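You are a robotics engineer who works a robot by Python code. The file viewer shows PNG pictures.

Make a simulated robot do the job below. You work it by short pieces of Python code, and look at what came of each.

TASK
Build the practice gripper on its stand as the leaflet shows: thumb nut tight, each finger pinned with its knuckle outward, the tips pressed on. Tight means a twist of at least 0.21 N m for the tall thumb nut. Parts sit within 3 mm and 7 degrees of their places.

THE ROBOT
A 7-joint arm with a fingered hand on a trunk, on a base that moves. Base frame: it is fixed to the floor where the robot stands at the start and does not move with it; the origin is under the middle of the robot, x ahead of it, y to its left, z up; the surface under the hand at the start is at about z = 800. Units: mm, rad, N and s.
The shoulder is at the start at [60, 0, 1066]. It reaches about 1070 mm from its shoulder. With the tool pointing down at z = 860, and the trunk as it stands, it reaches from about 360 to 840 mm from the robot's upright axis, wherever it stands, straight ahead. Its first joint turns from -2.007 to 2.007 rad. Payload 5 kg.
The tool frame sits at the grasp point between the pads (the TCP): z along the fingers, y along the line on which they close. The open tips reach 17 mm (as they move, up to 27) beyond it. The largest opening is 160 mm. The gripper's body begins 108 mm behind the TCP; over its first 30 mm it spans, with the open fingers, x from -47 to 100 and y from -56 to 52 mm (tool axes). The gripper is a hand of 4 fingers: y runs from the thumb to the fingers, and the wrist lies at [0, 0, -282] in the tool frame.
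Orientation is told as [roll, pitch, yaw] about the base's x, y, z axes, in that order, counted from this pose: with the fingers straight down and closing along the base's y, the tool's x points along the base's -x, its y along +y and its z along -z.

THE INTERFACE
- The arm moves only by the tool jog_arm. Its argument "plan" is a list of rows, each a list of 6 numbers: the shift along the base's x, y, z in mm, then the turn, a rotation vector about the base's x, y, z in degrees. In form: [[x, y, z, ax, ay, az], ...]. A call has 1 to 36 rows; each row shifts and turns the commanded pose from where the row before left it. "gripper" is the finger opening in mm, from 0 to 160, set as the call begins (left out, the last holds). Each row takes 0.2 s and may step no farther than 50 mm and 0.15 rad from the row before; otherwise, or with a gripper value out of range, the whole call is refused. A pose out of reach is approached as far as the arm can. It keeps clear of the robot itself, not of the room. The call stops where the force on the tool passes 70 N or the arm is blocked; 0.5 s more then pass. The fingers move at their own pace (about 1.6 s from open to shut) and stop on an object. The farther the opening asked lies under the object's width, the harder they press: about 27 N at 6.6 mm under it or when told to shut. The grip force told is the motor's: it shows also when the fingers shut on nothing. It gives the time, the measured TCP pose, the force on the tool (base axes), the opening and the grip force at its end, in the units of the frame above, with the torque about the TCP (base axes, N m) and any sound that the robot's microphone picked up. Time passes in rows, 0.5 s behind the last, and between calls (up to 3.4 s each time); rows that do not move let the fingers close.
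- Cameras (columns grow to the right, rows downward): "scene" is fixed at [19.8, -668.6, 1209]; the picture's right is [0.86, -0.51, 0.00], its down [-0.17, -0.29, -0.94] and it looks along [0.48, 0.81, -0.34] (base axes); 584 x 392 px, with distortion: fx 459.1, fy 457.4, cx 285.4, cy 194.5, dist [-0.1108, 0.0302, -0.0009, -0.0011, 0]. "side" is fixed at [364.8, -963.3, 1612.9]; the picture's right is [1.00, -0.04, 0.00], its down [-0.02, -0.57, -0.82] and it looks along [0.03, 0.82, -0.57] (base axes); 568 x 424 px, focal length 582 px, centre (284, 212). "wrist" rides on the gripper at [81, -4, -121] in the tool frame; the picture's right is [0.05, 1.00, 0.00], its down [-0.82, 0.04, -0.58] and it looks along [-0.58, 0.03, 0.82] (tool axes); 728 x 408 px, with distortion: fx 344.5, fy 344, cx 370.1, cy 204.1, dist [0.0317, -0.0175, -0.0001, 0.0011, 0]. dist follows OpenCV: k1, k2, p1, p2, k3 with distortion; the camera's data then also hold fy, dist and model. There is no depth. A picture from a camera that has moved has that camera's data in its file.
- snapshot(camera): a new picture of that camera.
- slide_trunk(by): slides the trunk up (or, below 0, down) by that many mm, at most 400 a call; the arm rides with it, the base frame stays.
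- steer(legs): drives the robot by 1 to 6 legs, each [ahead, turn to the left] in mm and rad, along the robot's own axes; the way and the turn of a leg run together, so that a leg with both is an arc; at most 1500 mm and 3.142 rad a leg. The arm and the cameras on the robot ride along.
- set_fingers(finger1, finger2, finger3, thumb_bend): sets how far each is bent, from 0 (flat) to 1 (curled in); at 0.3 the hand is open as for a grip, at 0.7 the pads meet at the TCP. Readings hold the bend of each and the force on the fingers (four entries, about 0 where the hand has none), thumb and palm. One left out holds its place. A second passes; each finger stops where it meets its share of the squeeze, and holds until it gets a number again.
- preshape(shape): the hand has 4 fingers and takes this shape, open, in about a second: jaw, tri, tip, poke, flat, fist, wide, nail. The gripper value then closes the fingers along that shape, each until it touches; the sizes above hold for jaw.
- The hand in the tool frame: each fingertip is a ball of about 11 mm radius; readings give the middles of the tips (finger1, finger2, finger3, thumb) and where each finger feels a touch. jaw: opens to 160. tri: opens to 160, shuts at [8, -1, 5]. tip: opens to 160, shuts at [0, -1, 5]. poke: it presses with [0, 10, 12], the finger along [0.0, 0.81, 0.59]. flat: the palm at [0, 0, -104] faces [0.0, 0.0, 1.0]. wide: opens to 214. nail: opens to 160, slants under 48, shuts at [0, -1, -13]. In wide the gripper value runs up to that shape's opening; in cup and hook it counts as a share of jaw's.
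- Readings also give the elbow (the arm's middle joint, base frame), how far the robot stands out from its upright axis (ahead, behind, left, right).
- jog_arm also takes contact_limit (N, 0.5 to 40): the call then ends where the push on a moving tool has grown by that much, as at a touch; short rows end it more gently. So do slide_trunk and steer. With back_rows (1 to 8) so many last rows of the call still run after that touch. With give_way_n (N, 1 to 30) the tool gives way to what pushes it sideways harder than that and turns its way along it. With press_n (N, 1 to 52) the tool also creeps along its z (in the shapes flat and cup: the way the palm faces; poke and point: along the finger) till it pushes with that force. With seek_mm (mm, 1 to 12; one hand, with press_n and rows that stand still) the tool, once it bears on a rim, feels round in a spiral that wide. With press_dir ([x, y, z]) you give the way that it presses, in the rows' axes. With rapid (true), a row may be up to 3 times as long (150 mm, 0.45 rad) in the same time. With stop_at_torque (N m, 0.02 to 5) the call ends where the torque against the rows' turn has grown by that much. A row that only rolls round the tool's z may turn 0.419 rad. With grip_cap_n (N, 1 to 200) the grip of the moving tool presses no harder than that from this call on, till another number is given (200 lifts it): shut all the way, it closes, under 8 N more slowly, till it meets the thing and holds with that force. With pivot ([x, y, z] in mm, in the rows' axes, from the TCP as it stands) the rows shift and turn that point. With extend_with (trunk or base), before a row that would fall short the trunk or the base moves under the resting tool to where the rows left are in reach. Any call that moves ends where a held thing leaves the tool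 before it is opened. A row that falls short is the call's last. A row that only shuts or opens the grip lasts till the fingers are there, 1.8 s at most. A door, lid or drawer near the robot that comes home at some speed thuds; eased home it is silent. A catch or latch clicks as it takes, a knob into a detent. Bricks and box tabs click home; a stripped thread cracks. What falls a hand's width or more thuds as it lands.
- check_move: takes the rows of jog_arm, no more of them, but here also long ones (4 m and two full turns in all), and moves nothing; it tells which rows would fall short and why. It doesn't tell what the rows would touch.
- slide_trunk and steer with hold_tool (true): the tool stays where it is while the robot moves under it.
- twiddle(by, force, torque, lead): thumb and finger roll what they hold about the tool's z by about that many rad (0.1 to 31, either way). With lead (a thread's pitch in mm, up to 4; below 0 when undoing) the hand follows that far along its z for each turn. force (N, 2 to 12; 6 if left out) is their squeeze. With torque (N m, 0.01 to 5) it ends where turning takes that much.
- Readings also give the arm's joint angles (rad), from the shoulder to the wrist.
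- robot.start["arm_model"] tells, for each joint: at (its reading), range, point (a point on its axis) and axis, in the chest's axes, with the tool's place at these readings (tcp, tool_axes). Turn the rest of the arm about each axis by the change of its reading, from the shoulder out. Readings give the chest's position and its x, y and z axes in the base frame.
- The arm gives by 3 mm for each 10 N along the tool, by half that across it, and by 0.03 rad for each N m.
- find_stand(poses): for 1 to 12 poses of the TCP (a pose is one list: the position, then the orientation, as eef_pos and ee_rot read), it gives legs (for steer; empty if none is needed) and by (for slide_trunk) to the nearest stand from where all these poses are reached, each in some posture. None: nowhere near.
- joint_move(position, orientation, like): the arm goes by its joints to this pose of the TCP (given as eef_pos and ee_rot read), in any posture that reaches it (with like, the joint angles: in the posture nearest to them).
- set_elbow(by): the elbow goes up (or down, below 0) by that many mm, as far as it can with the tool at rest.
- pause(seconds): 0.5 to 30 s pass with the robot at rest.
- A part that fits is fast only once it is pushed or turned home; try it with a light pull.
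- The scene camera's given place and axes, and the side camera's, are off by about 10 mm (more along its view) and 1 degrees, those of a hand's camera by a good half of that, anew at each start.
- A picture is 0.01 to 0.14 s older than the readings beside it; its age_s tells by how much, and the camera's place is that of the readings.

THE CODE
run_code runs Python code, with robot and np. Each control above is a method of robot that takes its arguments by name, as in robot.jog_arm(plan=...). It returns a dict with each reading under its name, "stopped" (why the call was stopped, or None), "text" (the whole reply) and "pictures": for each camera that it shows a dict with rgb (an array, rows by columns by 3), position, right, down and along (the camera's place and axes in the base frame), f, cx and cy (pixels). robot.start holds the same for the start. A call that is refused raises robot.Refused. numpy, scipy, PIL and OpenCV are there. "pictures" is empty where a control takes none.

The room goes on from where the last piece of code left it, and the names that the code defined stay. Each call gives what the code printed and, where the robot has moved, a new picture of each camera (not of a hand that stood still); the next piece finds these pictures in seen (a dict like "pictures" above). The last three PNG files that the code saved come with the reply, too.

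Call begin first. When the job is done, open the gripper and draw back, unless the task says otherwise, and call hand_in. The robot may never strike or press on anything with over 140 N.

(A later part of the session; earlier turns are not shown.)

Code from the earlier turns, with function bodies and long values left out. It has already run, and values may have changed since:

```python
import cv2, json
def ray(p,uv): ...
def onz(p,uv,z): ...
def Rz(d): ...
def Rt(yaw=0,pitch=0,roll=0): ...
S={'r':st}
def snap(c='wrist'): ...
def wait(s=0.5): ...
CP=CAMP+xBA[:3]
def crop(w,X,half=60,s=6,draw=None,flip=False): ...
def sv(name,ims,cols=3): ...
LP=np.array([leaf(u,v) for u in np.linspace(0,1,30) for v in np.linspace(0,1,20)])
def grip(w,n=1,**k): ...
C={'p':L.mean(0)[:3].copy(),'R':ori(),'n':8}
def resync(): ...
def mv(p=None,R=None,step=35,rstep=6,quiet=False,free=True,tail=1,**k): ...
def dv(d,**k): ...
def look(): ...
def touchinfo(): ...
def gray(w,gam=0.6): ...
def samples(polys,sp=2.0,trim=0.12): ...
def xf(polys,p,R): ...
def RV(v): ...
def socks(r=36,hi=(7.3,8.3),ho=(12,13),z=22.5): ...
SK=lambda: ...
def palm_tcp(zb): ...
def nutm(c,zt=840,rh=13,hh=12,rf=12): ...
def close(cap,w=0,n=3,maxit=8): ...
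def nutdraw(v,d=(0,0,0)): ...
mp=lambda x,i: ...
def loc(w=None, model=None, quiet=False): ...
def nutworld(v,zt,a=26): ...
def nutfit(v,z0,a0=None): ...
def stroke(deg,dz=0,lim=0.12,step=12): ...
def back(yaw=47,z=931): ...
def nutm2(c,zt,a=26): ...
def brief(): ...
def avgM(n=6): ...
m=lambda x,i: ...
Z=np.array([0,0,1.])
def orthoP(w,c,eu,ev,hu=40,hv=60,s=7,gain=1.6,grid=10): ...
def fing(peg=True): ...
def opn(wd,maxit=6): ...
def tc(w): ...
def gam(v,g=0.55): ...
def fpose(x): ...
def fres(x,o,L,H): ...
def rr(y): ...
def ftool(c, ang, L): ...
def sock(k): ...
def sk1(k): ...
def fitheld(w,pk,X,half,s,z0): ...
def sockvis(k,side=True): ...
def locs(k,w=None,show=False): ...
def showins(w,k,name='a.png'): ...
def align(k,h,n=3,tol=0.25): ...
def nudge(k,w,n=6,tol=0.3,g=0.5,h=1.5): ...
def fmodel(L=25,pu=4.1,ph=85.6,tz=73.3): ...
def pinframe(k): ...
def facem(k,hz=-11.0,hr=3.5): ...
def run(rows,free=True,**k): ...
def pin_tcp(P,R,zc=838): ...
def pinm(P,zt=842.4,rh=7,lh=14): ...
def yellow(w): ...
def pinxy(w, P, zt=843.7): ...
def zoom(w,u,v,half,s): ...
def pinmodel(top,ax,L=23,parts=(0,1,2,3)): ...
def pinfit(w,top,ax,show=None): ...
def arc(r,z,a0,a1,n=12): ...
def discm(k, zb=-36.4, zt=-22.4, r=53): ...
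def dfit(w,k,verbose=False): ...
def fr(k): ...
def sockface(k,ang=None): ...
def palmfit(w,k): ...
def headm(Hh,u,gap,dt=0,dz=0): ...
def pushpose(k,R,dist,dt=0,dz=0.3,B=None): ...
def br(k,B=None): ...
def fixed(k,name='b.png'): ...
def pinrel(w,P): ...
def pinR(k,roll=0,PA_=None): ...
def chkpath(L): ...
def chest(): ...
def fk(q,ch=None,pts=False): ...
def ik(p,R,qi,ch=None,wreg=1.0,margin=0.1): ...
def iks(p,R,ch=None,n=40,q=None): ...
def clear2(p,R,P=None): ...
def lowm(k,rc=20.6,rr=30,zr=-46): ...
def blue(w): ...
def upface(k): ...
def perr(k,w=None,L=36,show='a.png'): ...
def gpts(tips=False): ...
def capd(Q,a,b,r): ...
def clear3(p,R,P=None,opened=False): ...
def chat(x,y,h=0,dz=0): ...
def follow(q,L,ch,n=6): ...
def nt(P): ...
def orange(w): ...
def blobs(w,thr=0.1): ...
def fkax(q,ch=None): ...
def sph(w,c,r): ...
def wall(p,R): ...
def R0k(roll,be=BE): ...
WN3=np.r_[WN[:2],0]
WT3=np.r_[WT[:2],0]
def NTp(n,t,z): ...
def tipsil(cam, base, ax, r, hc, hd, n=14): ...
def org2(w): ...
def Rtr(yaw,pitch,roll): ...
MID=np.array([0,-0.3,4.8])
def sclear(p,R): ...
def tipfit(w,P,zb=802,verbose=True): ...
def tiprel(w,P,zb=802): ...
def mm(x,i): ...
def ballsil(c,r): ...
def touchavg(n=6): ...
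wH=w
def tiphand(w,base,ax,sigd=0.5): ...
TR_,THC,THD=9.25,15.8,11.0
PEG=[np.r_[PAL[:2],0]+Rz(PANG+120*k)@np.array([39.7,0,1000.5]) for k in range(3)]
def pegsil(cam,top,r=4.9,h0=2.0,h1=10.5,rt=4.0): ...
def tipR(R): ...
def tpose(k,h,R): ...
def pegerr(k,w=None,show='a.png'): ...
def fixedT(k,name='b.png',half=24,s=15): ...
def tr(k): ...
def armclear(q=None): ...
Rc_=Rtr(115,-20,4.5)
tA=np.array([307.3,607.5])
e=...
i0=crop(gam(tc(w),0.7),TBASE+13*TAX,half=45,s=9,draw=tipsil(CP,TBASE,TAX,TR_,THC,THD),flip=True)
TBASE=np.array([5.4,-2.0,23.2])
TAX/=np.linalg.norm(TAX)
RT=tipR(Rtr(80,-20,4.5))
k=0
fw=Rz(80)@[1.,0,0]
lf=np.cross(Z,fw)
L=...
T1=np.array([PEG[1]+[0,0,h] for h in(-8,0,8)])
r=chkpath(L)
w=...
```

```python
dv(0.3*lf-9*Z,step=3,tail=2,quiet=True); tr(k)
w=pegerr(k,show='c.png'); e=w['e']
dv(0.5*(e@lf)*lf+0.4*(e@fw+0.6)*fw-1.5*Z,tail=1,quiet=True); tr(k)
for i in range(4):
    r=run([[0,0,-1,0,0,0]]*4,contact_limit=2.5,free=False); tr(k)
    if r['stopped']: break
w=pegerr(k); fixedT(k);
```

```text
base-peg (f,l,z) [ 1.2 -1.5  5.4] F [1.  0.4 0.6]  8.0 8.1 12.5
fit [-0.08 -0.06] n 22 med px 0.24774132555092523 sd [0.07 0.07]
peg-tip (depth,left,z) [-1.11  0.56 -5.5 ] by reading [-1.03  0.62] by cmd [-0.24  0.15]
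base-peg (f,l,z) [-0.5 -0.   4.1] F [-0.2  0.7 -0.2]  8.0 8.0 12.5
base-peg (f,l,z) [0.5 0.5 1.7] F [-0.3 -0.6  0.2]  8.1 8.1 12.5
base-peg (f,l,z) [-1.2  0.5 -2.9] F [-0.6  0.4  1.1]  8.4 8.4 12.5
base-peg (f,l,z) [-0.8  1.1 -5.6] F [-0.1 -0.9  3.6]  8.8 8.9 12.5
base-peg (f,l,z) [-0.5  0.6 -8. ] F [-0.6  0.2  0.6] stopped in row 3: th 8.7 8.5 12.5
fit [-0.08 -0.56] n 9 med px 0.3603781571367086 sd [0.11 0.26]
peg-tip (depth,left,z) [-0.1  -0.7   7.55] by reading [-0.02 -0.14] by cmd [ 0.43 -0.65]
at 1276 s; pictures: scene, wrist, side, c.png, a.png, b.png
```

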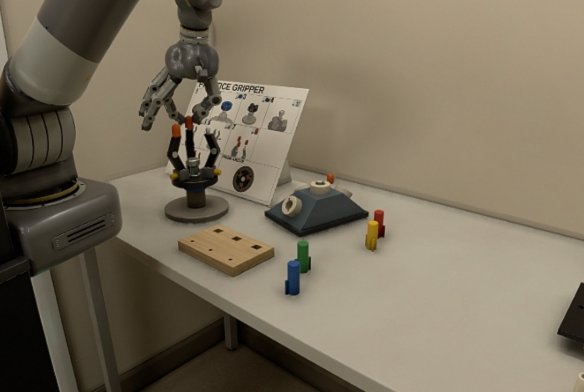

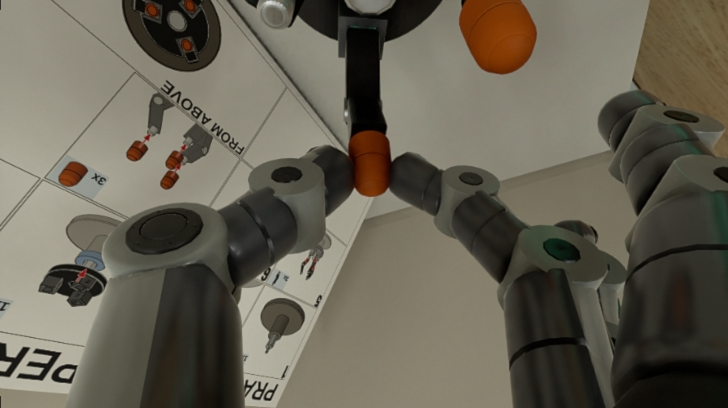

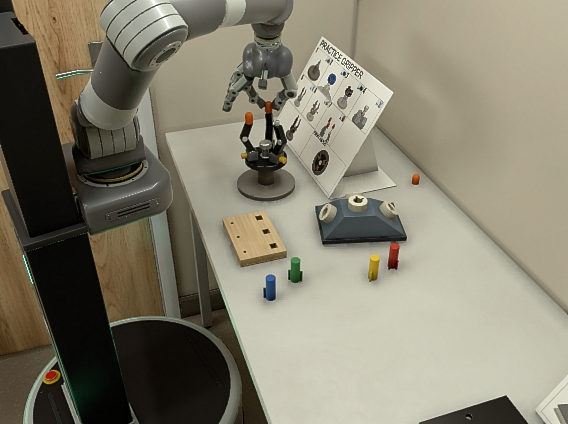

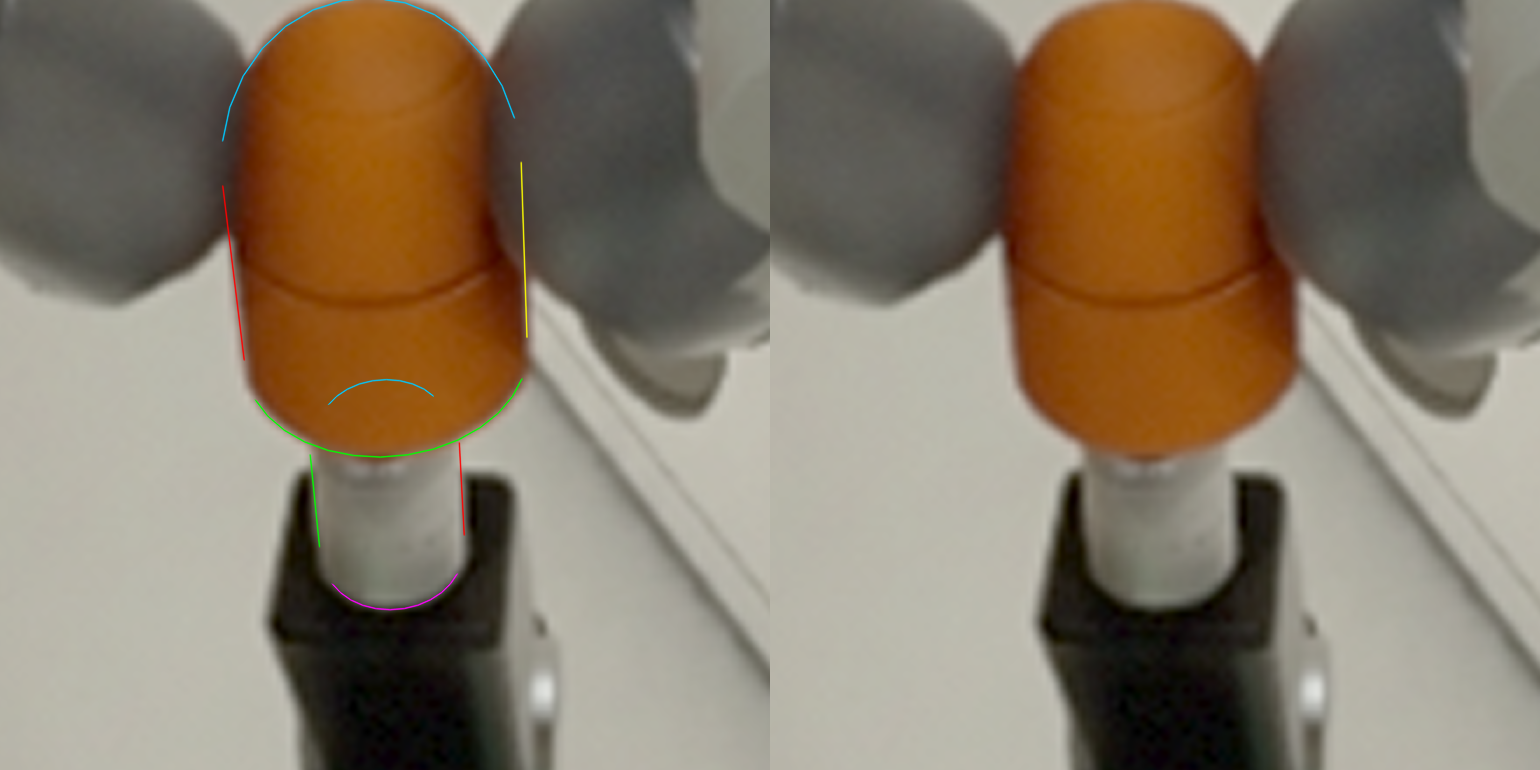

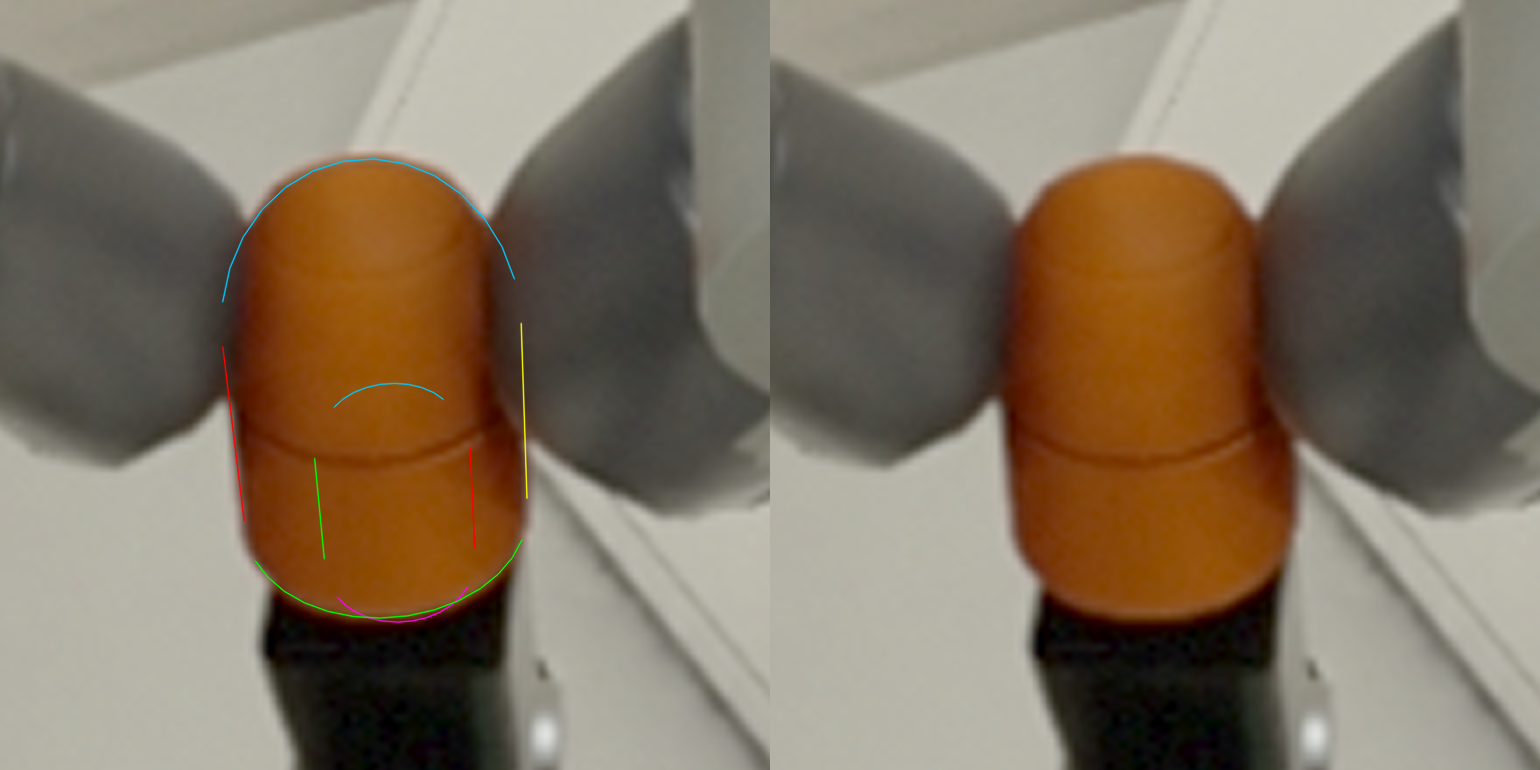

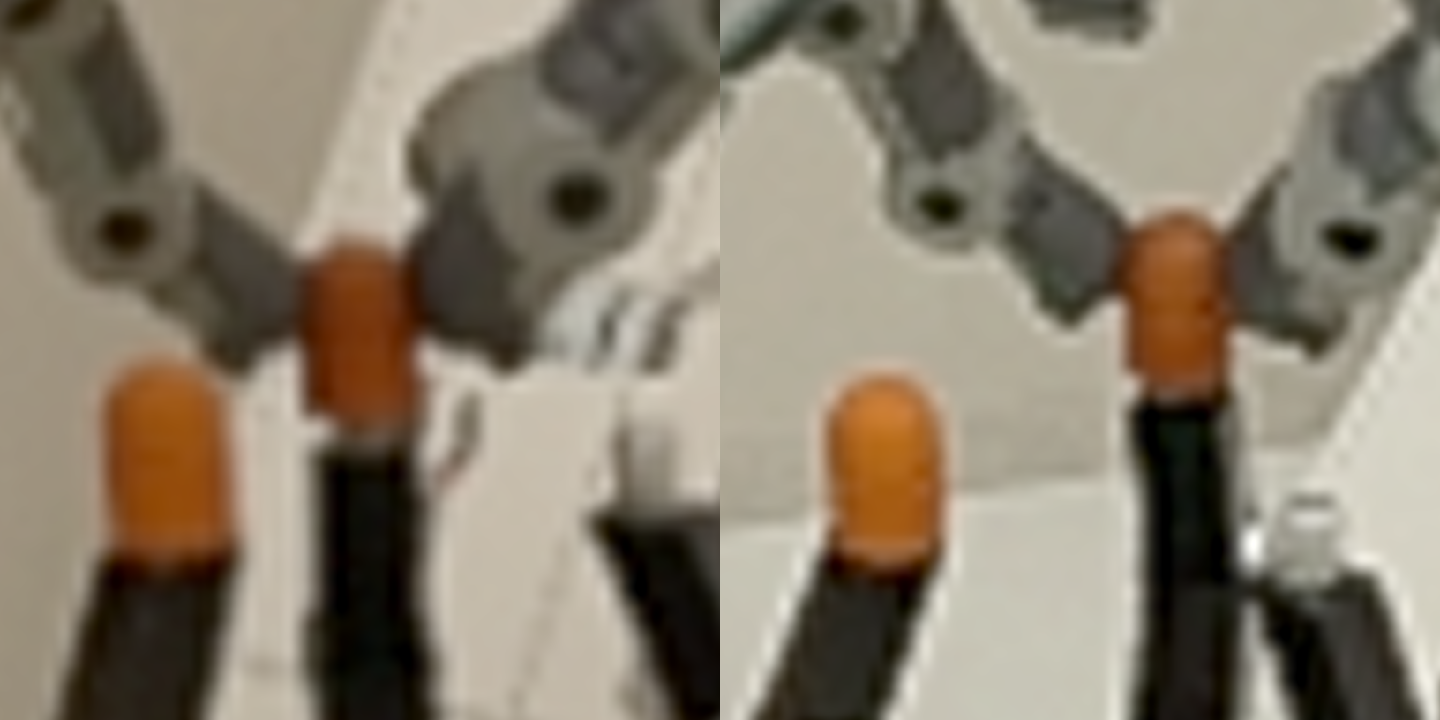

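```python
def presshome(k):
    close(14); snapped=False
    for i in range(14):
        r=run([[0,0,-0.75,0,0,0]]*2,contact_limit=8,free=False); tr(k)
        snapped|='snap' in r['text']
        if r['force'][2]>(12 if snapped else 17): break
    print('snapped',snapped)
    if not snapped: return False
    for i in range(16):
        r=run([[0,0,0.6 if S['r']['force'][2]>2 else 0.35,0,0,0]]*2,free=False); tr(k)
        if r['force'][2]<-1.8: break
    wait(0.5); print('pull',S['r']['mean force']); fixedT(k,'c.png')
    for i in range(4):
        r=run([[0,0,-0.5,0,0,0]]*2,free=False); tr(k)
        if r['force'][2]>-0.8: break
    opn(36); resync(); dv([0,0,38],step=7)
    w=look(); cam=np.array(w['position'])
    sv('a.png',[crop(gam(w,0.6),PEG[k],half=60,s=7,draw=tipsil(cam,PEG[k]-12.7*Z,Z,TR_,THC,THD),flip=True)],1); fixedT(k); return True
presshome(0)
```

```text
t 1277.0 pos [364.2, 343.1, 1016.5] rpy [  4.2 -19.7  78.5] F [0.3, -0.3, 0.2] M [0.0, 0.02, -0.02] w 12.6 gf 14.0 stop None
['mean force: [-0.11, 0.09, 0.34]', 'width: 12.6', 'finger_force: 14.0', 'finger forces: [0.0, 13.3, 0.1, 0.0, 13.1, 0.0]', 'fingertips: [[30.4, 94.7, 3.5], [0.4, 16.0, 6.2], [-29.5, 94.0, 4.2], [-0.1, -19.0, 3.7]]', 'touch: [-, [0.3, 7.7, 6.0], -, [1.2, -8.7, 4.9]]']
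base-peg (f,l,z) [-0.6  0.5 -8.5] F [-0.8  0.2  1.9]  14.1 13.9 12.7
base-peg (f,l,z) [ 0.3  0.3 -7.9] F [-0.5  0.7  5.3]  14.9 14.9 13.2
base-peg (f,l,z) [-0.5  0.2 -9.9] F [-0.1 -0.   9.1]  15.5 15.8 13.8
base-peg (f,l,z) [ -0.3  -0.8 -10.5] F [-0.9 -0.5  6.6]  15.5 15.6 13.7
base-peg (f,l,z) [ -0.6  -1.2 -12.3] F [0.2 0.  7.3]  14.3 14.4 13.3
NOTE ['heard: snap']
base-peg (f,l,z) [ -0.4  -0.5 -12.7] F [-0.6 -0.5  9.1]  14.6 14.6 13.3
base-peg (f,l,z) [ -0.2  -0.4 -12.9] F [-1.  -1.2  9.8]  15.1 15.5 13.4
base-peg (f,l,z) [ -0.   -0.5 -13.2] F [-0.4 -1.2 13.3]  15.9 16.5 13.7
snapped True
base-peg (f,l,z) [ -0.   -0.5 -13.2] F [-0.3 -0.2 13.3]  16.1 16.5 13.7
base-peg (f,l,z) [ -0.3  -0.8 -13. ] F [-0.8  0.1 10.8]  15.8 15.8 13.7
base-peg (f,l,z) [ -0.1  -0.4 -12.8] F [-1.6  0.1  7.3]  15.1 15.5 13.7
base-peg (f,l,z) [ -0.1  -0.2 -12.3] F [-0.1 -0.4  3.1]  13.9 14.1 13.3
base-peg (f,l,z) [  1.    0.6 -12.6] F [-0. -1.  2.]  13.7 14.2 13.3
base-peg (f,l,z) [  0.8   0.6 -12.3] F [-0.4  1.1  0.7]  13.1 13.4 13.2
base-peg (f,l,z) [  0.8   0.5 -12.3] F [-0.2 -0.   0.3]  13.1 13.3 13.2
base-peg (f,l,z) [ -1.2   0.5 -11.1] F [-0.8  0.7 -0.8]  12.8 12.8 13.3
base-peg (f,l,z) [ -0.2   0.5 -12.1] F [ 0.8 -0.8 -2.6]  12.6 12.8 13.2
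pull [0.62, -0.12, -1.45]
base-peg (f,l,z) [ -0.8  -0.4 -12.9] F [ 0.5  0.2 -0.5]  12.7 12.9 13.2
t 1290.5 pos [365.2, 342.7, 1011.7] rpy [  4.4 -19.7  78.5] F [-0.1, 0.2, 0.3] M [0.0, -0.02, -0.01] w 35.4 gf 0.1 stop None
['mean force: [-0.15, 0.08, -0.08]', 'width: 35.4', 'finger_force: 0.1', 'finger forces: [0.0, 0.1, 0.0, 0.1, 0.1, 0.0]', 'fingertips: [[29.6, 123.7, -13.2], [-0.3, 28.8, 6.5], [-30.3, 123.4, -15.6], [-0.2, -30.7, 4.4]]']
t 1292.0 pos [364.4, 342.7, 1048.0] rpy [  4.3 -19.7  78.5] F [-0.1, 0.5, 0.2] M [-0.01, -0.01, 0.01] w 35.4 gf 0.0 stop None
at 1293 s; pictures: scene, wrist, side, c.png, a.png, b.png
```

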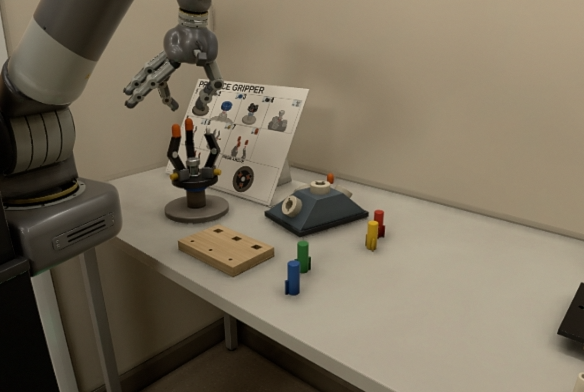

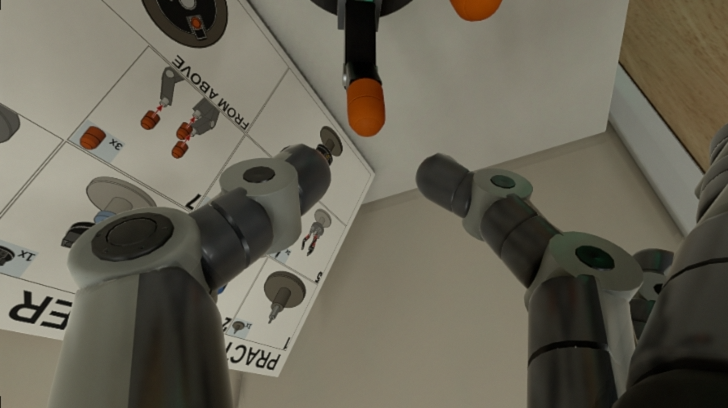

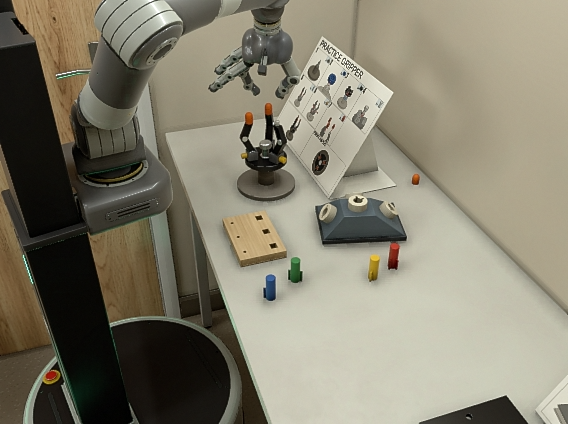

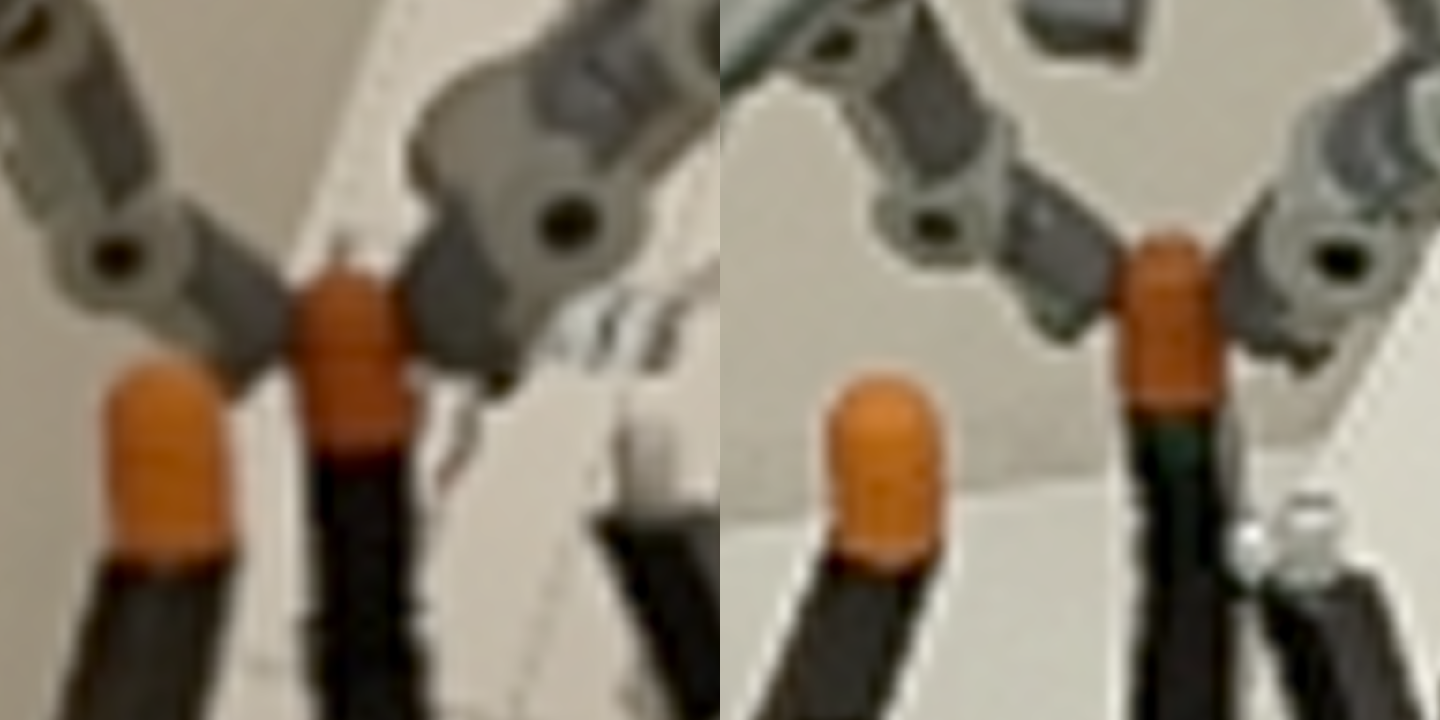

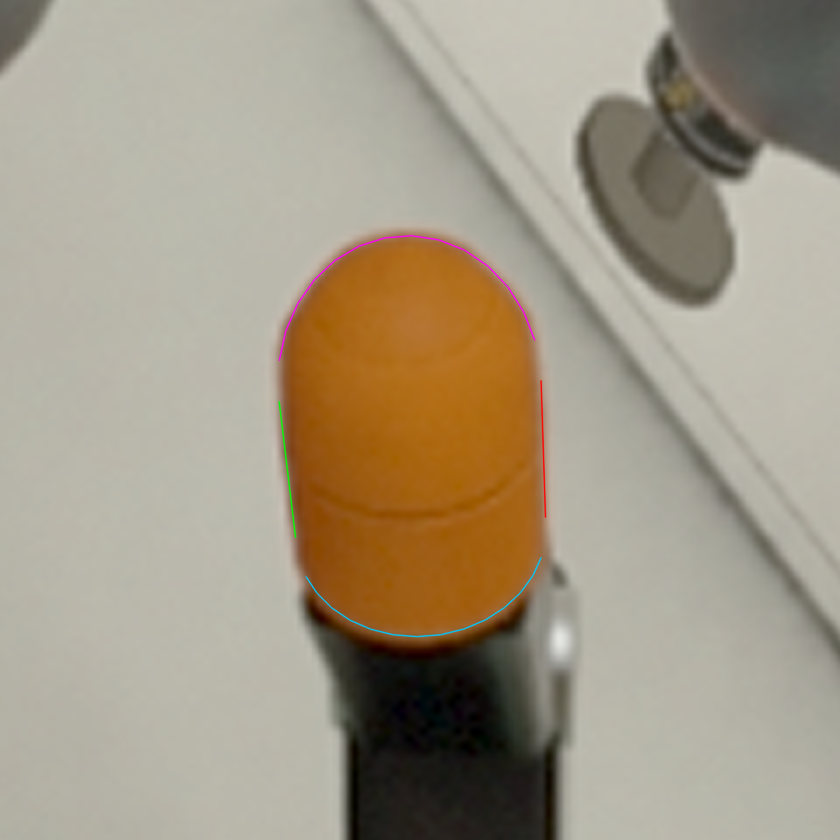

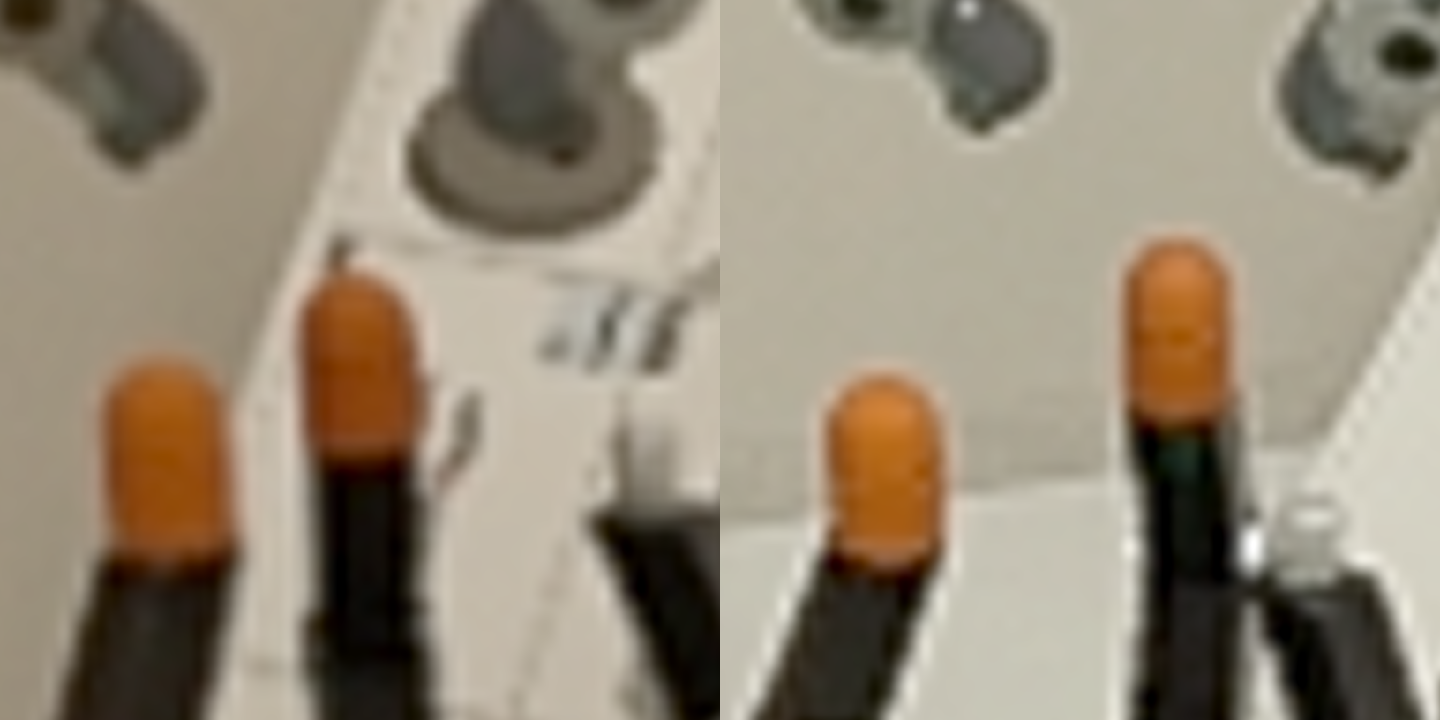

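```python
tB=np.array([744,310.])
L=[(np.array([380,300,1090.]),RT),(np.array([560,130,1070.]),Rt(60,-10)),(NTp(700,-60,980),Rt(62,-15)),(NTp(740,-70,940),Rt(80,-25))]
print([sclear(p,R) for p,R in L]); r=chkpath(L)
if 'every row is in reach' in r['text']:
    for p,R in L[:3]: mv(p,R,step=25,rstep=6,quiet=True)
    opn(90); wB1=look(); print(armclear())
    mv(*L[3],step=12,contact_limit=4); wB2=look(); print(armclear())
    sv('a.png',[cv2.resize(gam(w,0.7)['rgb'][::-1,::-1],None,fx=2,fy=2,interpolation=cv2.INTER_CUBIC) for w in (wB1,wB2)],1)
```

```text
[{'N': (302, 2), 'E': (315, 10), 'tab': (np.float64(268.5), 1), 'leaf': (186, 10)}, {'N': (484, 2), 'E': (209, 10), 'tab': (np.float64(246.4), 1), 'leaf': (146, 0)}, {'N': (508, 2), 'E': (84, 10), 'tab': (np.float64(153.9), 1), 'leaf': (36, 2)}, {'N': (549, 2), 'E': (32, 10), 'tab': (np.float64(109.2), 1), 'leaf': (62, 2)}]
7 would fall short: row 7 (row 7: joint 7 at its end (1 is at the shoulder); short by 6.0 mm and 0.035 rad; another posture of the arm reaches the last pose; with extend_with the robot looks for a place from which the rows are in reach)
fingertips at the last pose, as now bent (base frame): [[599.0, 139.0, 942.0], [700.0, 159.0, 935.0], [610.0, 193.0, 967.0], [758.0, 147.0, 938.0]]
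at 1293 s; pictures: scene, wrist, side
```

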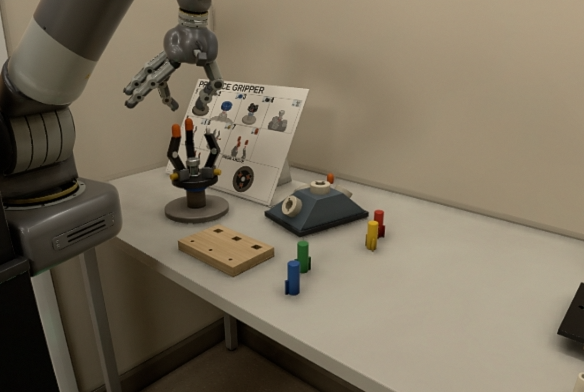

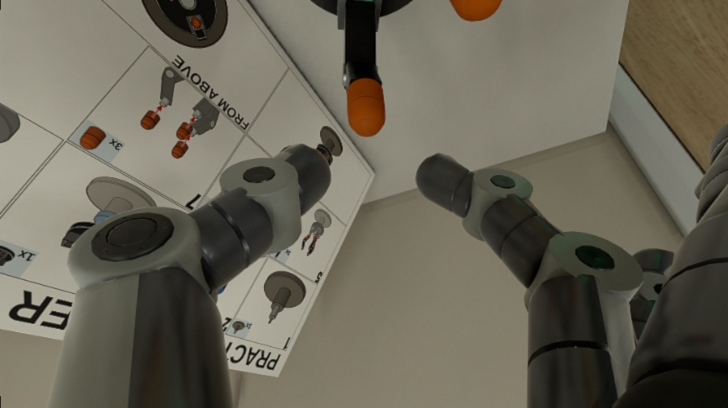

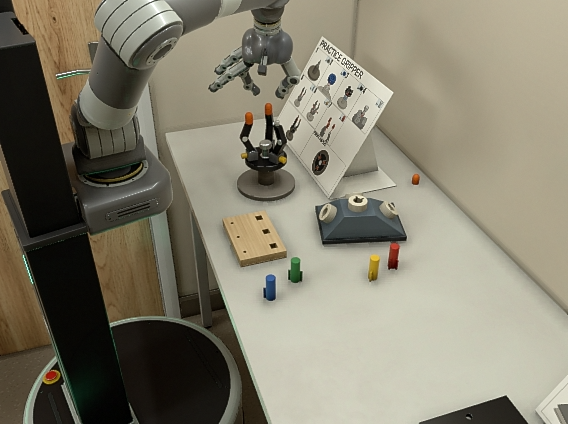

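```python
L=[(np.array([380,300,1090.]),RT),(np.array([560,130,1070.]),Rt(50,-10)),(NTp(690,-80,990),Rt(55,-15)),(NTp(735,-60,950),Rt(66,-25))]
print([sclear(p,R) for p,R in L]); r=chkpath(L)
if 'every row is in reach' in r['text']:
    for p,R in L[:3]: mv(p,R,step=25,rstep=6,quiet=True)
    opn(70); wB1=look(); print(armclear())
    mv(*L[3],step=12,contact_limit=4); wB2=look(); print(armclear())
    sv('a.png',[cv2.resize(gam(w,0.7)['rgb'][::-1,::-1],None,fx=2,fy=2,interpolation=cv2.INTER_CUBIC) for w in (wB1,wB2)],1)
```

```text
[{'N': (302, 2), 'E': (315, 10), 'tab': (np.float64(268.5), 1), 'leaf': (186, 10)}, {'N': (475, 2), 'E': (220, 10), 'tab': (np.float64(246.4), 1), 'leaf': (131, 0)}, {'N': (521, 2), 'E': (102, 10), 'tab': (np.float64(163.9), 1), 'leaf': (46, 2)}, {'N': (517, 2), 'E': (51, 10), 'tab': (np.float64(119.2), 1), 'leaf': (28, 2)}]
5 every row is in reach
fingertips at the last pose, as now bent (base frame): [[593.0, 179.0, 952.0], [695.0, 173.0, 945.0], [616.0, 228.0, 977.0], [748.0, 148.0, 948.0]]
t 1299.7 pos [682.6, 125.9, 990.9] rpy [  0.1 -14.7  55.1] F [0.0, -0.3, -0.6] M [0.0, -0.01, -0.01] w 68.9 gf 0.1 stop None
['mean force: [0.02, 0.19, 0.02]', 'width: 68.9', 'finger_force: 0.1', 'finger forces: [0.0, 0.0, 0.0, 0.0, 0.0, 0.0]', 'fingertips: [[30.0, 124.5, -15.1], [-0.3, 45.3, 6.7], [-30.3, 123.4, -15.6], [0.8, -47.5, 4.5]]']
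{'fore-grip': 321, 'fore-leaf': 247, 'upper-grip': 241, 'elbow': [276.0, -82.0, 1279.0]}
t 1303.2 pos [720.3, 157.1, 949.8] rpy [  0.1 -24.9  65.8] F [-0.7, 0.2, 0.1] M [-0.03, 0.03, 0.01] w 68.9 gf 0.1 stop None
{'fore-grip': 307, 'fore-leaf': 224, 'upper-grip': 235, 'elbow': [305.0, -96.0, 1221.0]}
at 1304 s; pictures: scene, wrist, side, a.png
```

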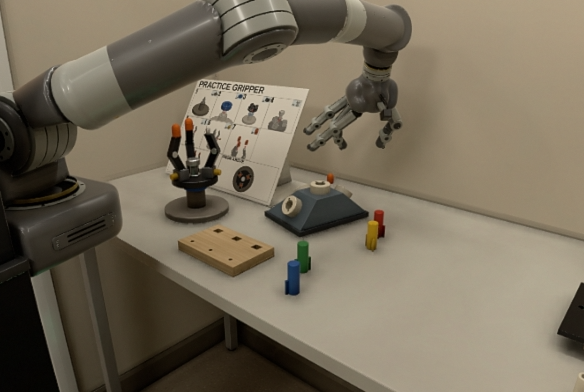

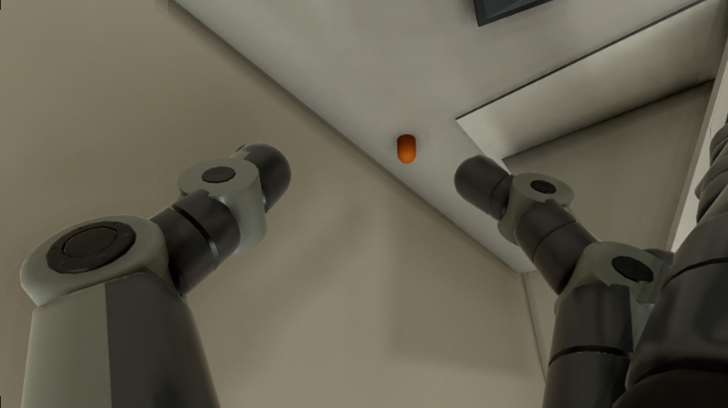

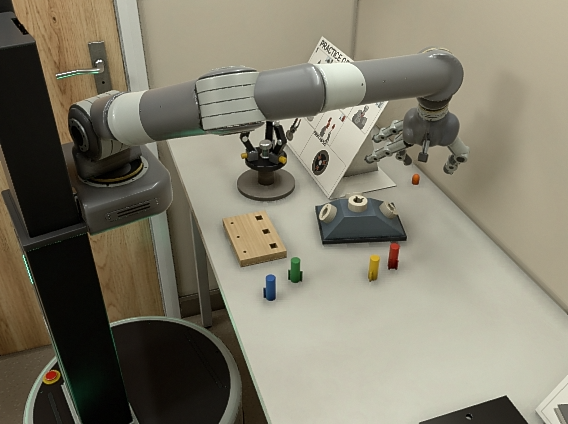

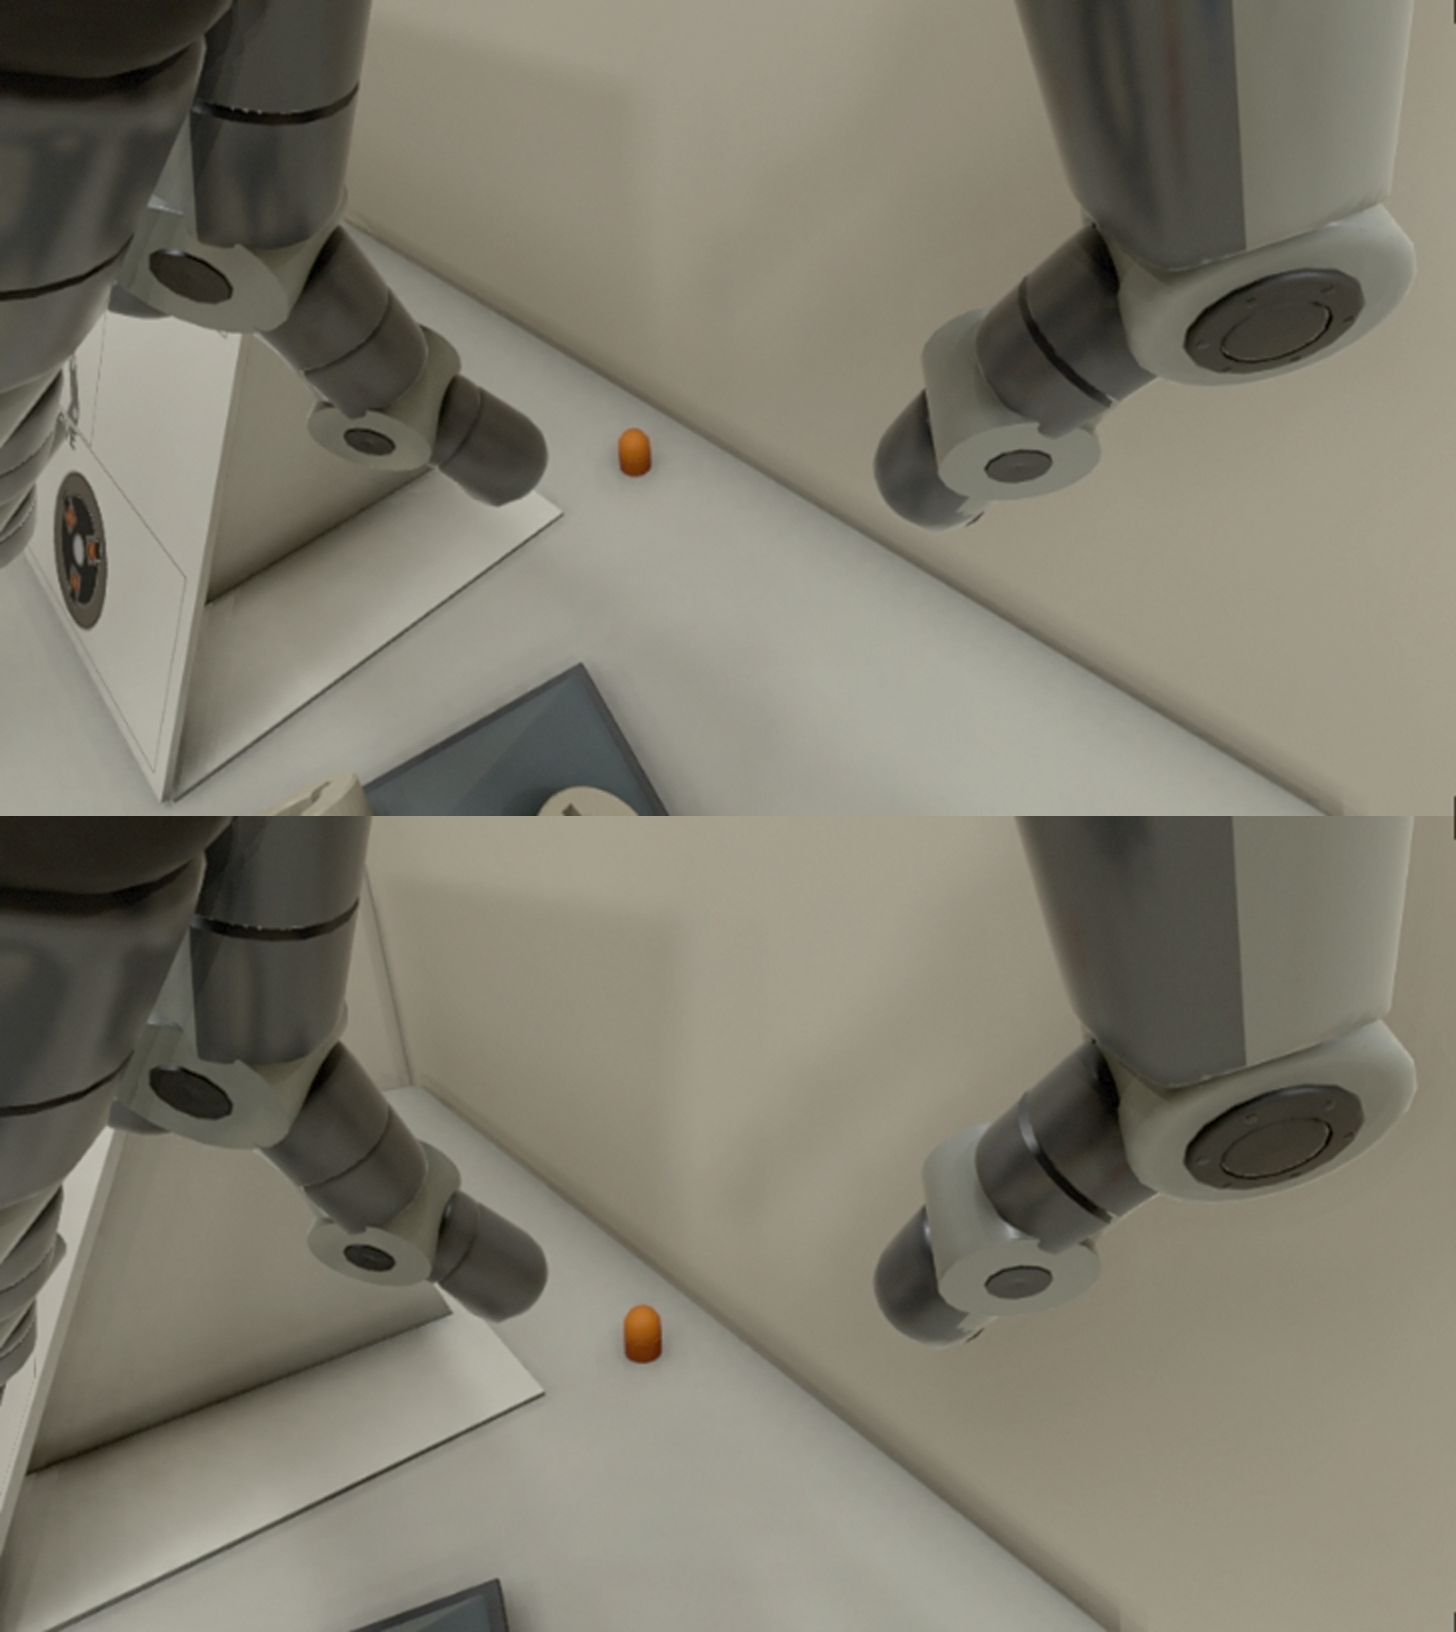

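```python
def uf(x,y): return (727.25-x/2,407.25-y/2)
for nm,w,xy,z in [('foot',wB2,(545,577),803),('foot',wB1,(563,513),803),('gus rear',wB2,(452,497),803),('gus',wB2,(30,657),803),('gus',wB1,(210,603),803),('gus',wB1,(430,468),803),('edge',wB2,(700,484),801),('edge',wB2,(1100,806),801),('edge',wB2,(450,296),801),('edge',wB1,(700,438),801),('edge',wB1,(1300,797),801),('pyrNE',wB2,(498,764),812),('pyrNE',wB1,(582,664),812),('corner',wB2,(414,268),801)]:
    print(nm,nt(onz(w,uf(*xy),z)))
for w in (wB1,wB2): x=tipfit(w,tB,801); print(nt(x))
tB=x
o,v=ray(wB2,uf(432,469)); s=(156-o@WT3)/(v@WT3); q=o+s*v; print(nt(q),q[2])
sd=snap('side')
sv('a.png',[crop(gam(wB2,0.6),NTp(748,156,830),half=60,s=7,flip=True),crop(gam(sd,0.8),NTp(720,130,880),half=60,s=7)],2)
```

```text
foot [694. 294. 750.  78.]
foot [694. 295. 749.  79.]
gus rear [658. 373. 738. 163.]
gus [499. 320. 571. 160.]
gus [530. 330. 603. 160.]
gus [641. 368. 721. 164.]
edge [787. 340. 852.  95.]
edge [ 849.  125.  848. -129.]
edge [673. 697. 848. 469.]
edge [790. 310. 846.  65.]
edge [ 882.   11.  846. -248.]
pyrNE [665. 202. 695.  -2.]
pyrNE [665. 202. 695.  -2.]
corner [644. 792. 848. 569.]
fit [744.86 310.42] n 38 med px 0.4947973505793479 sd [0.2  0.23]
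[745. 310. 803.  79.]
fit [745.02 310.35] n 38 med px 0.4946922086899362 sd [0.17 0.2 ]
[745. 310. 803.  78.]
[652. 363. 730. 156.] 828.5330296972213
at 1304 s; pictures: a.png
```

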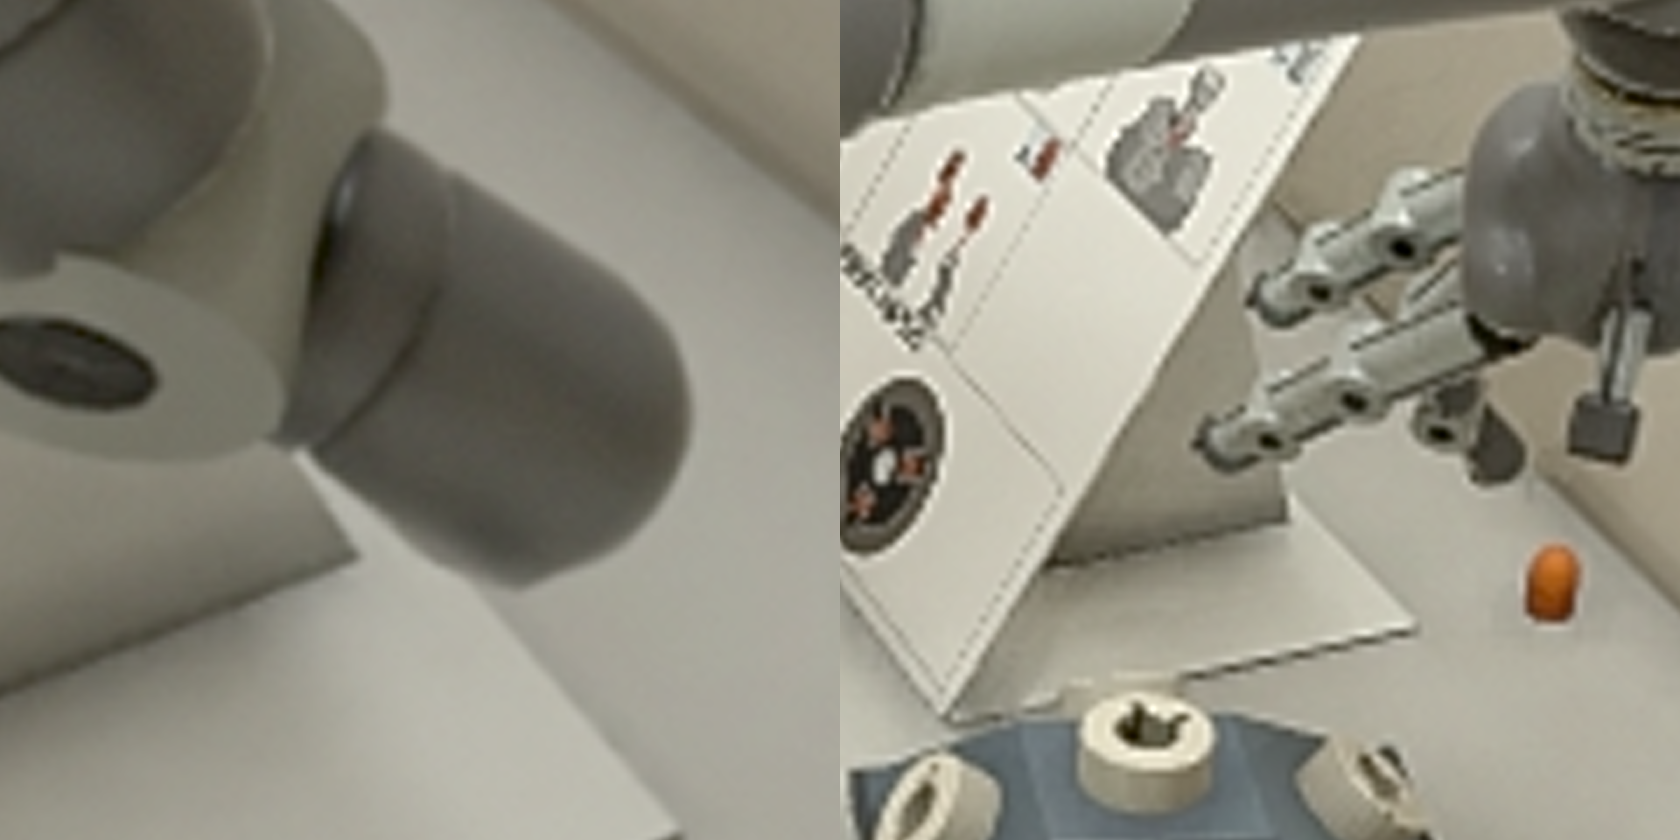

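```python
GUS=np.array([NTp(n,162,z) for z in np.arange(803,1020,6.) for n in np.arange(556+0.58*(z-804),738-0.26*(z-803)+1,4.)]+[NTp(738-0.26*(z-803),162,z) for z in np.arange(803,1020,3.)])
FOOT=np.array([NTp(n,t,803.5) for n in np.arange(560,751,5.) for t in np.arange(78,300,5.)])
PYR=np.array([NTp(n,t,z) for n,t,z in [(695,-2,815),(660,-2,815),(690,-40,830),(690,-70,860),(660,-40,860),(630,-40,885),(600,-40,885),(660,-70,875)]])
OB=np.vstack([LP,GUS,FOOT,PYR]); from scipy.spatial import cKDTree; KD=cKDTree(OB)
S2=[]
for sx in(-30,30):
    S2+=[([sx,94.5,4.5],11.5),([sx,88,-25],15),([sx,72,-62],17),([sx,35,-110],20),([sx,125,-15],12),([sx,107,-38],15),([sx,82,-70],17)]
S2+=[([0,-46,-20],20),([0,50,-17],17),([0,-68,-58],23),([0,-55,-90],23),([-22,-28,-125],30),([-22,28,-125],30),([22,-28,-125],30),([22,28,-125],30),([-62,0,-170],18),([0,0,-200],36),([0,0,-230],42),([0,0,-282],68),([85,-5,-125],22),([75,-5,-160],15)]
SC=np.array([c for c,r in S2],float); SR=np.array([r for c,r in S2],float)
def sc2(p,R):
    P=p+SC@R.T; de=847-P@WN3-SR; do=KD.query(P)[0]-SR; dz=P[:,2]-SR-800.5
    return (round(de.min()),int(de.argmin())),(round(do.min()),int(do.argmin())),(round(dz.min(),1),int(dz.argmin()))
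for pit in(-8,-12,-15,-18,-22):
    for yaw in (17,23,29,35,41,47):
        R=Rtr(yaw,pit,4.5); p=np.r_[tB,819]-R@MID; print(pit,yaw,sc2(p,R),sc2(p+[0,0,60],R)[1])
```

```text
-8 17 ((-11, 22), (19, 7), (np.float64(10.6), 7)) (7, 27)
-8 23 ((-12, 22), (12, 7), (np.float64(10.6), 7)) (16, 27)
-8 29 ((-13, 22), (8, 7), (np.float64(10.6), 7)) (24, 7)
-8 35 ((-14, 22), (1, 12), (np.float64(10.6), 7)) (16, 12)
-8 41 ((-14, 22), (-8, 12), (np.float64(10.6), 7)) (7, 12)
-8 47 ((-13, 22), (-4, 11), (np.float64(10.6), 7)) (-4, 11)
-12 17 ((2, 22), (14, 25), (np.float64(8.5), 7)) (4, 27)
-12 23 ((0, 22), (11, 7), (np.float64(8.5), 7)) (15, 27)
-12 29 ((-1, 22), (6, 7), (np.float64(8.5), 7)) (23, 12)
-12 35 ((-2, 22), (-2, 12), (np.float64(8.5), 7)) (12, 12)
-12 41 ((-2, 22), (-10, 12), (np.float64(8.5), 7)) (4, 12)
-12 47 ((-4, 16), (-4, 11), (np.float64(8.5), 7)) (-5, 11)
-15 17 ((3, 0), (3, 25), (np.float64(7.0), 7)) (2, 27)
-15 23 ((10, 22), (7, 25), (np.float64(7.0), 7)) (13, 27)
-15 29 ((9, 22), (5, 7), (np.float64(7.0), 7)) (20, 12)
-15 35 ((8, 22), (-5, 12), (np.float64(7.0), 7)) (10, 12)
-15 41 ((6, 16), (-10, 12), (np.float64(7.0), 7)) (2, 12)
-15 47 ((-1, 16), (-5, 11), (np.float64(7.0), 7)) (-5, 11)
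-18 17 ((4, 0), (-7, 25), (np.float64(5.5), 7)) (0, 27)
-18 23 ((14, 0), (-2, 25), (np.float64(5.5), 7)) (13, 26)
-18 29 ((18, 22), (3, 25), (np.float64(5.5), 7)) (18, 12)
-18 35 ((16, 14), (-7, 12), (np.float64(5.5), 7)) (8, 12)
-18 41 ((9, 16), (-10, 12), (np.float64(5.5), 7)) (0, 12)
-18 47 ((2, 16), (-5, 11), (np.float64(5.5), 7)) (-5, 11)
-22 17 ((5, 0), (-18, 25), (np.float64(3.5), 7)) (-1, 27)
-22 23 ((14, 0), (-12, 25), (np.float64(3.5), 7)) (12, 26)
-22 29 ((23, 14), (-5, 25), (np.float64(3.5), 7)) (16, 12)
-22 35 ((18, 14), (-9, 12), (np.float64(3.5), 7)) (5, 12)
-22 41 ((13, 16), (-9, 12), (np.float64(3.5), 7)) (-2, 12)
-22 47 ((5, 16), (-5, 11), (np.float64(3.5), 7)) (-5, 11)
at 1304 s; pictures: none, as the robot has not moved
```

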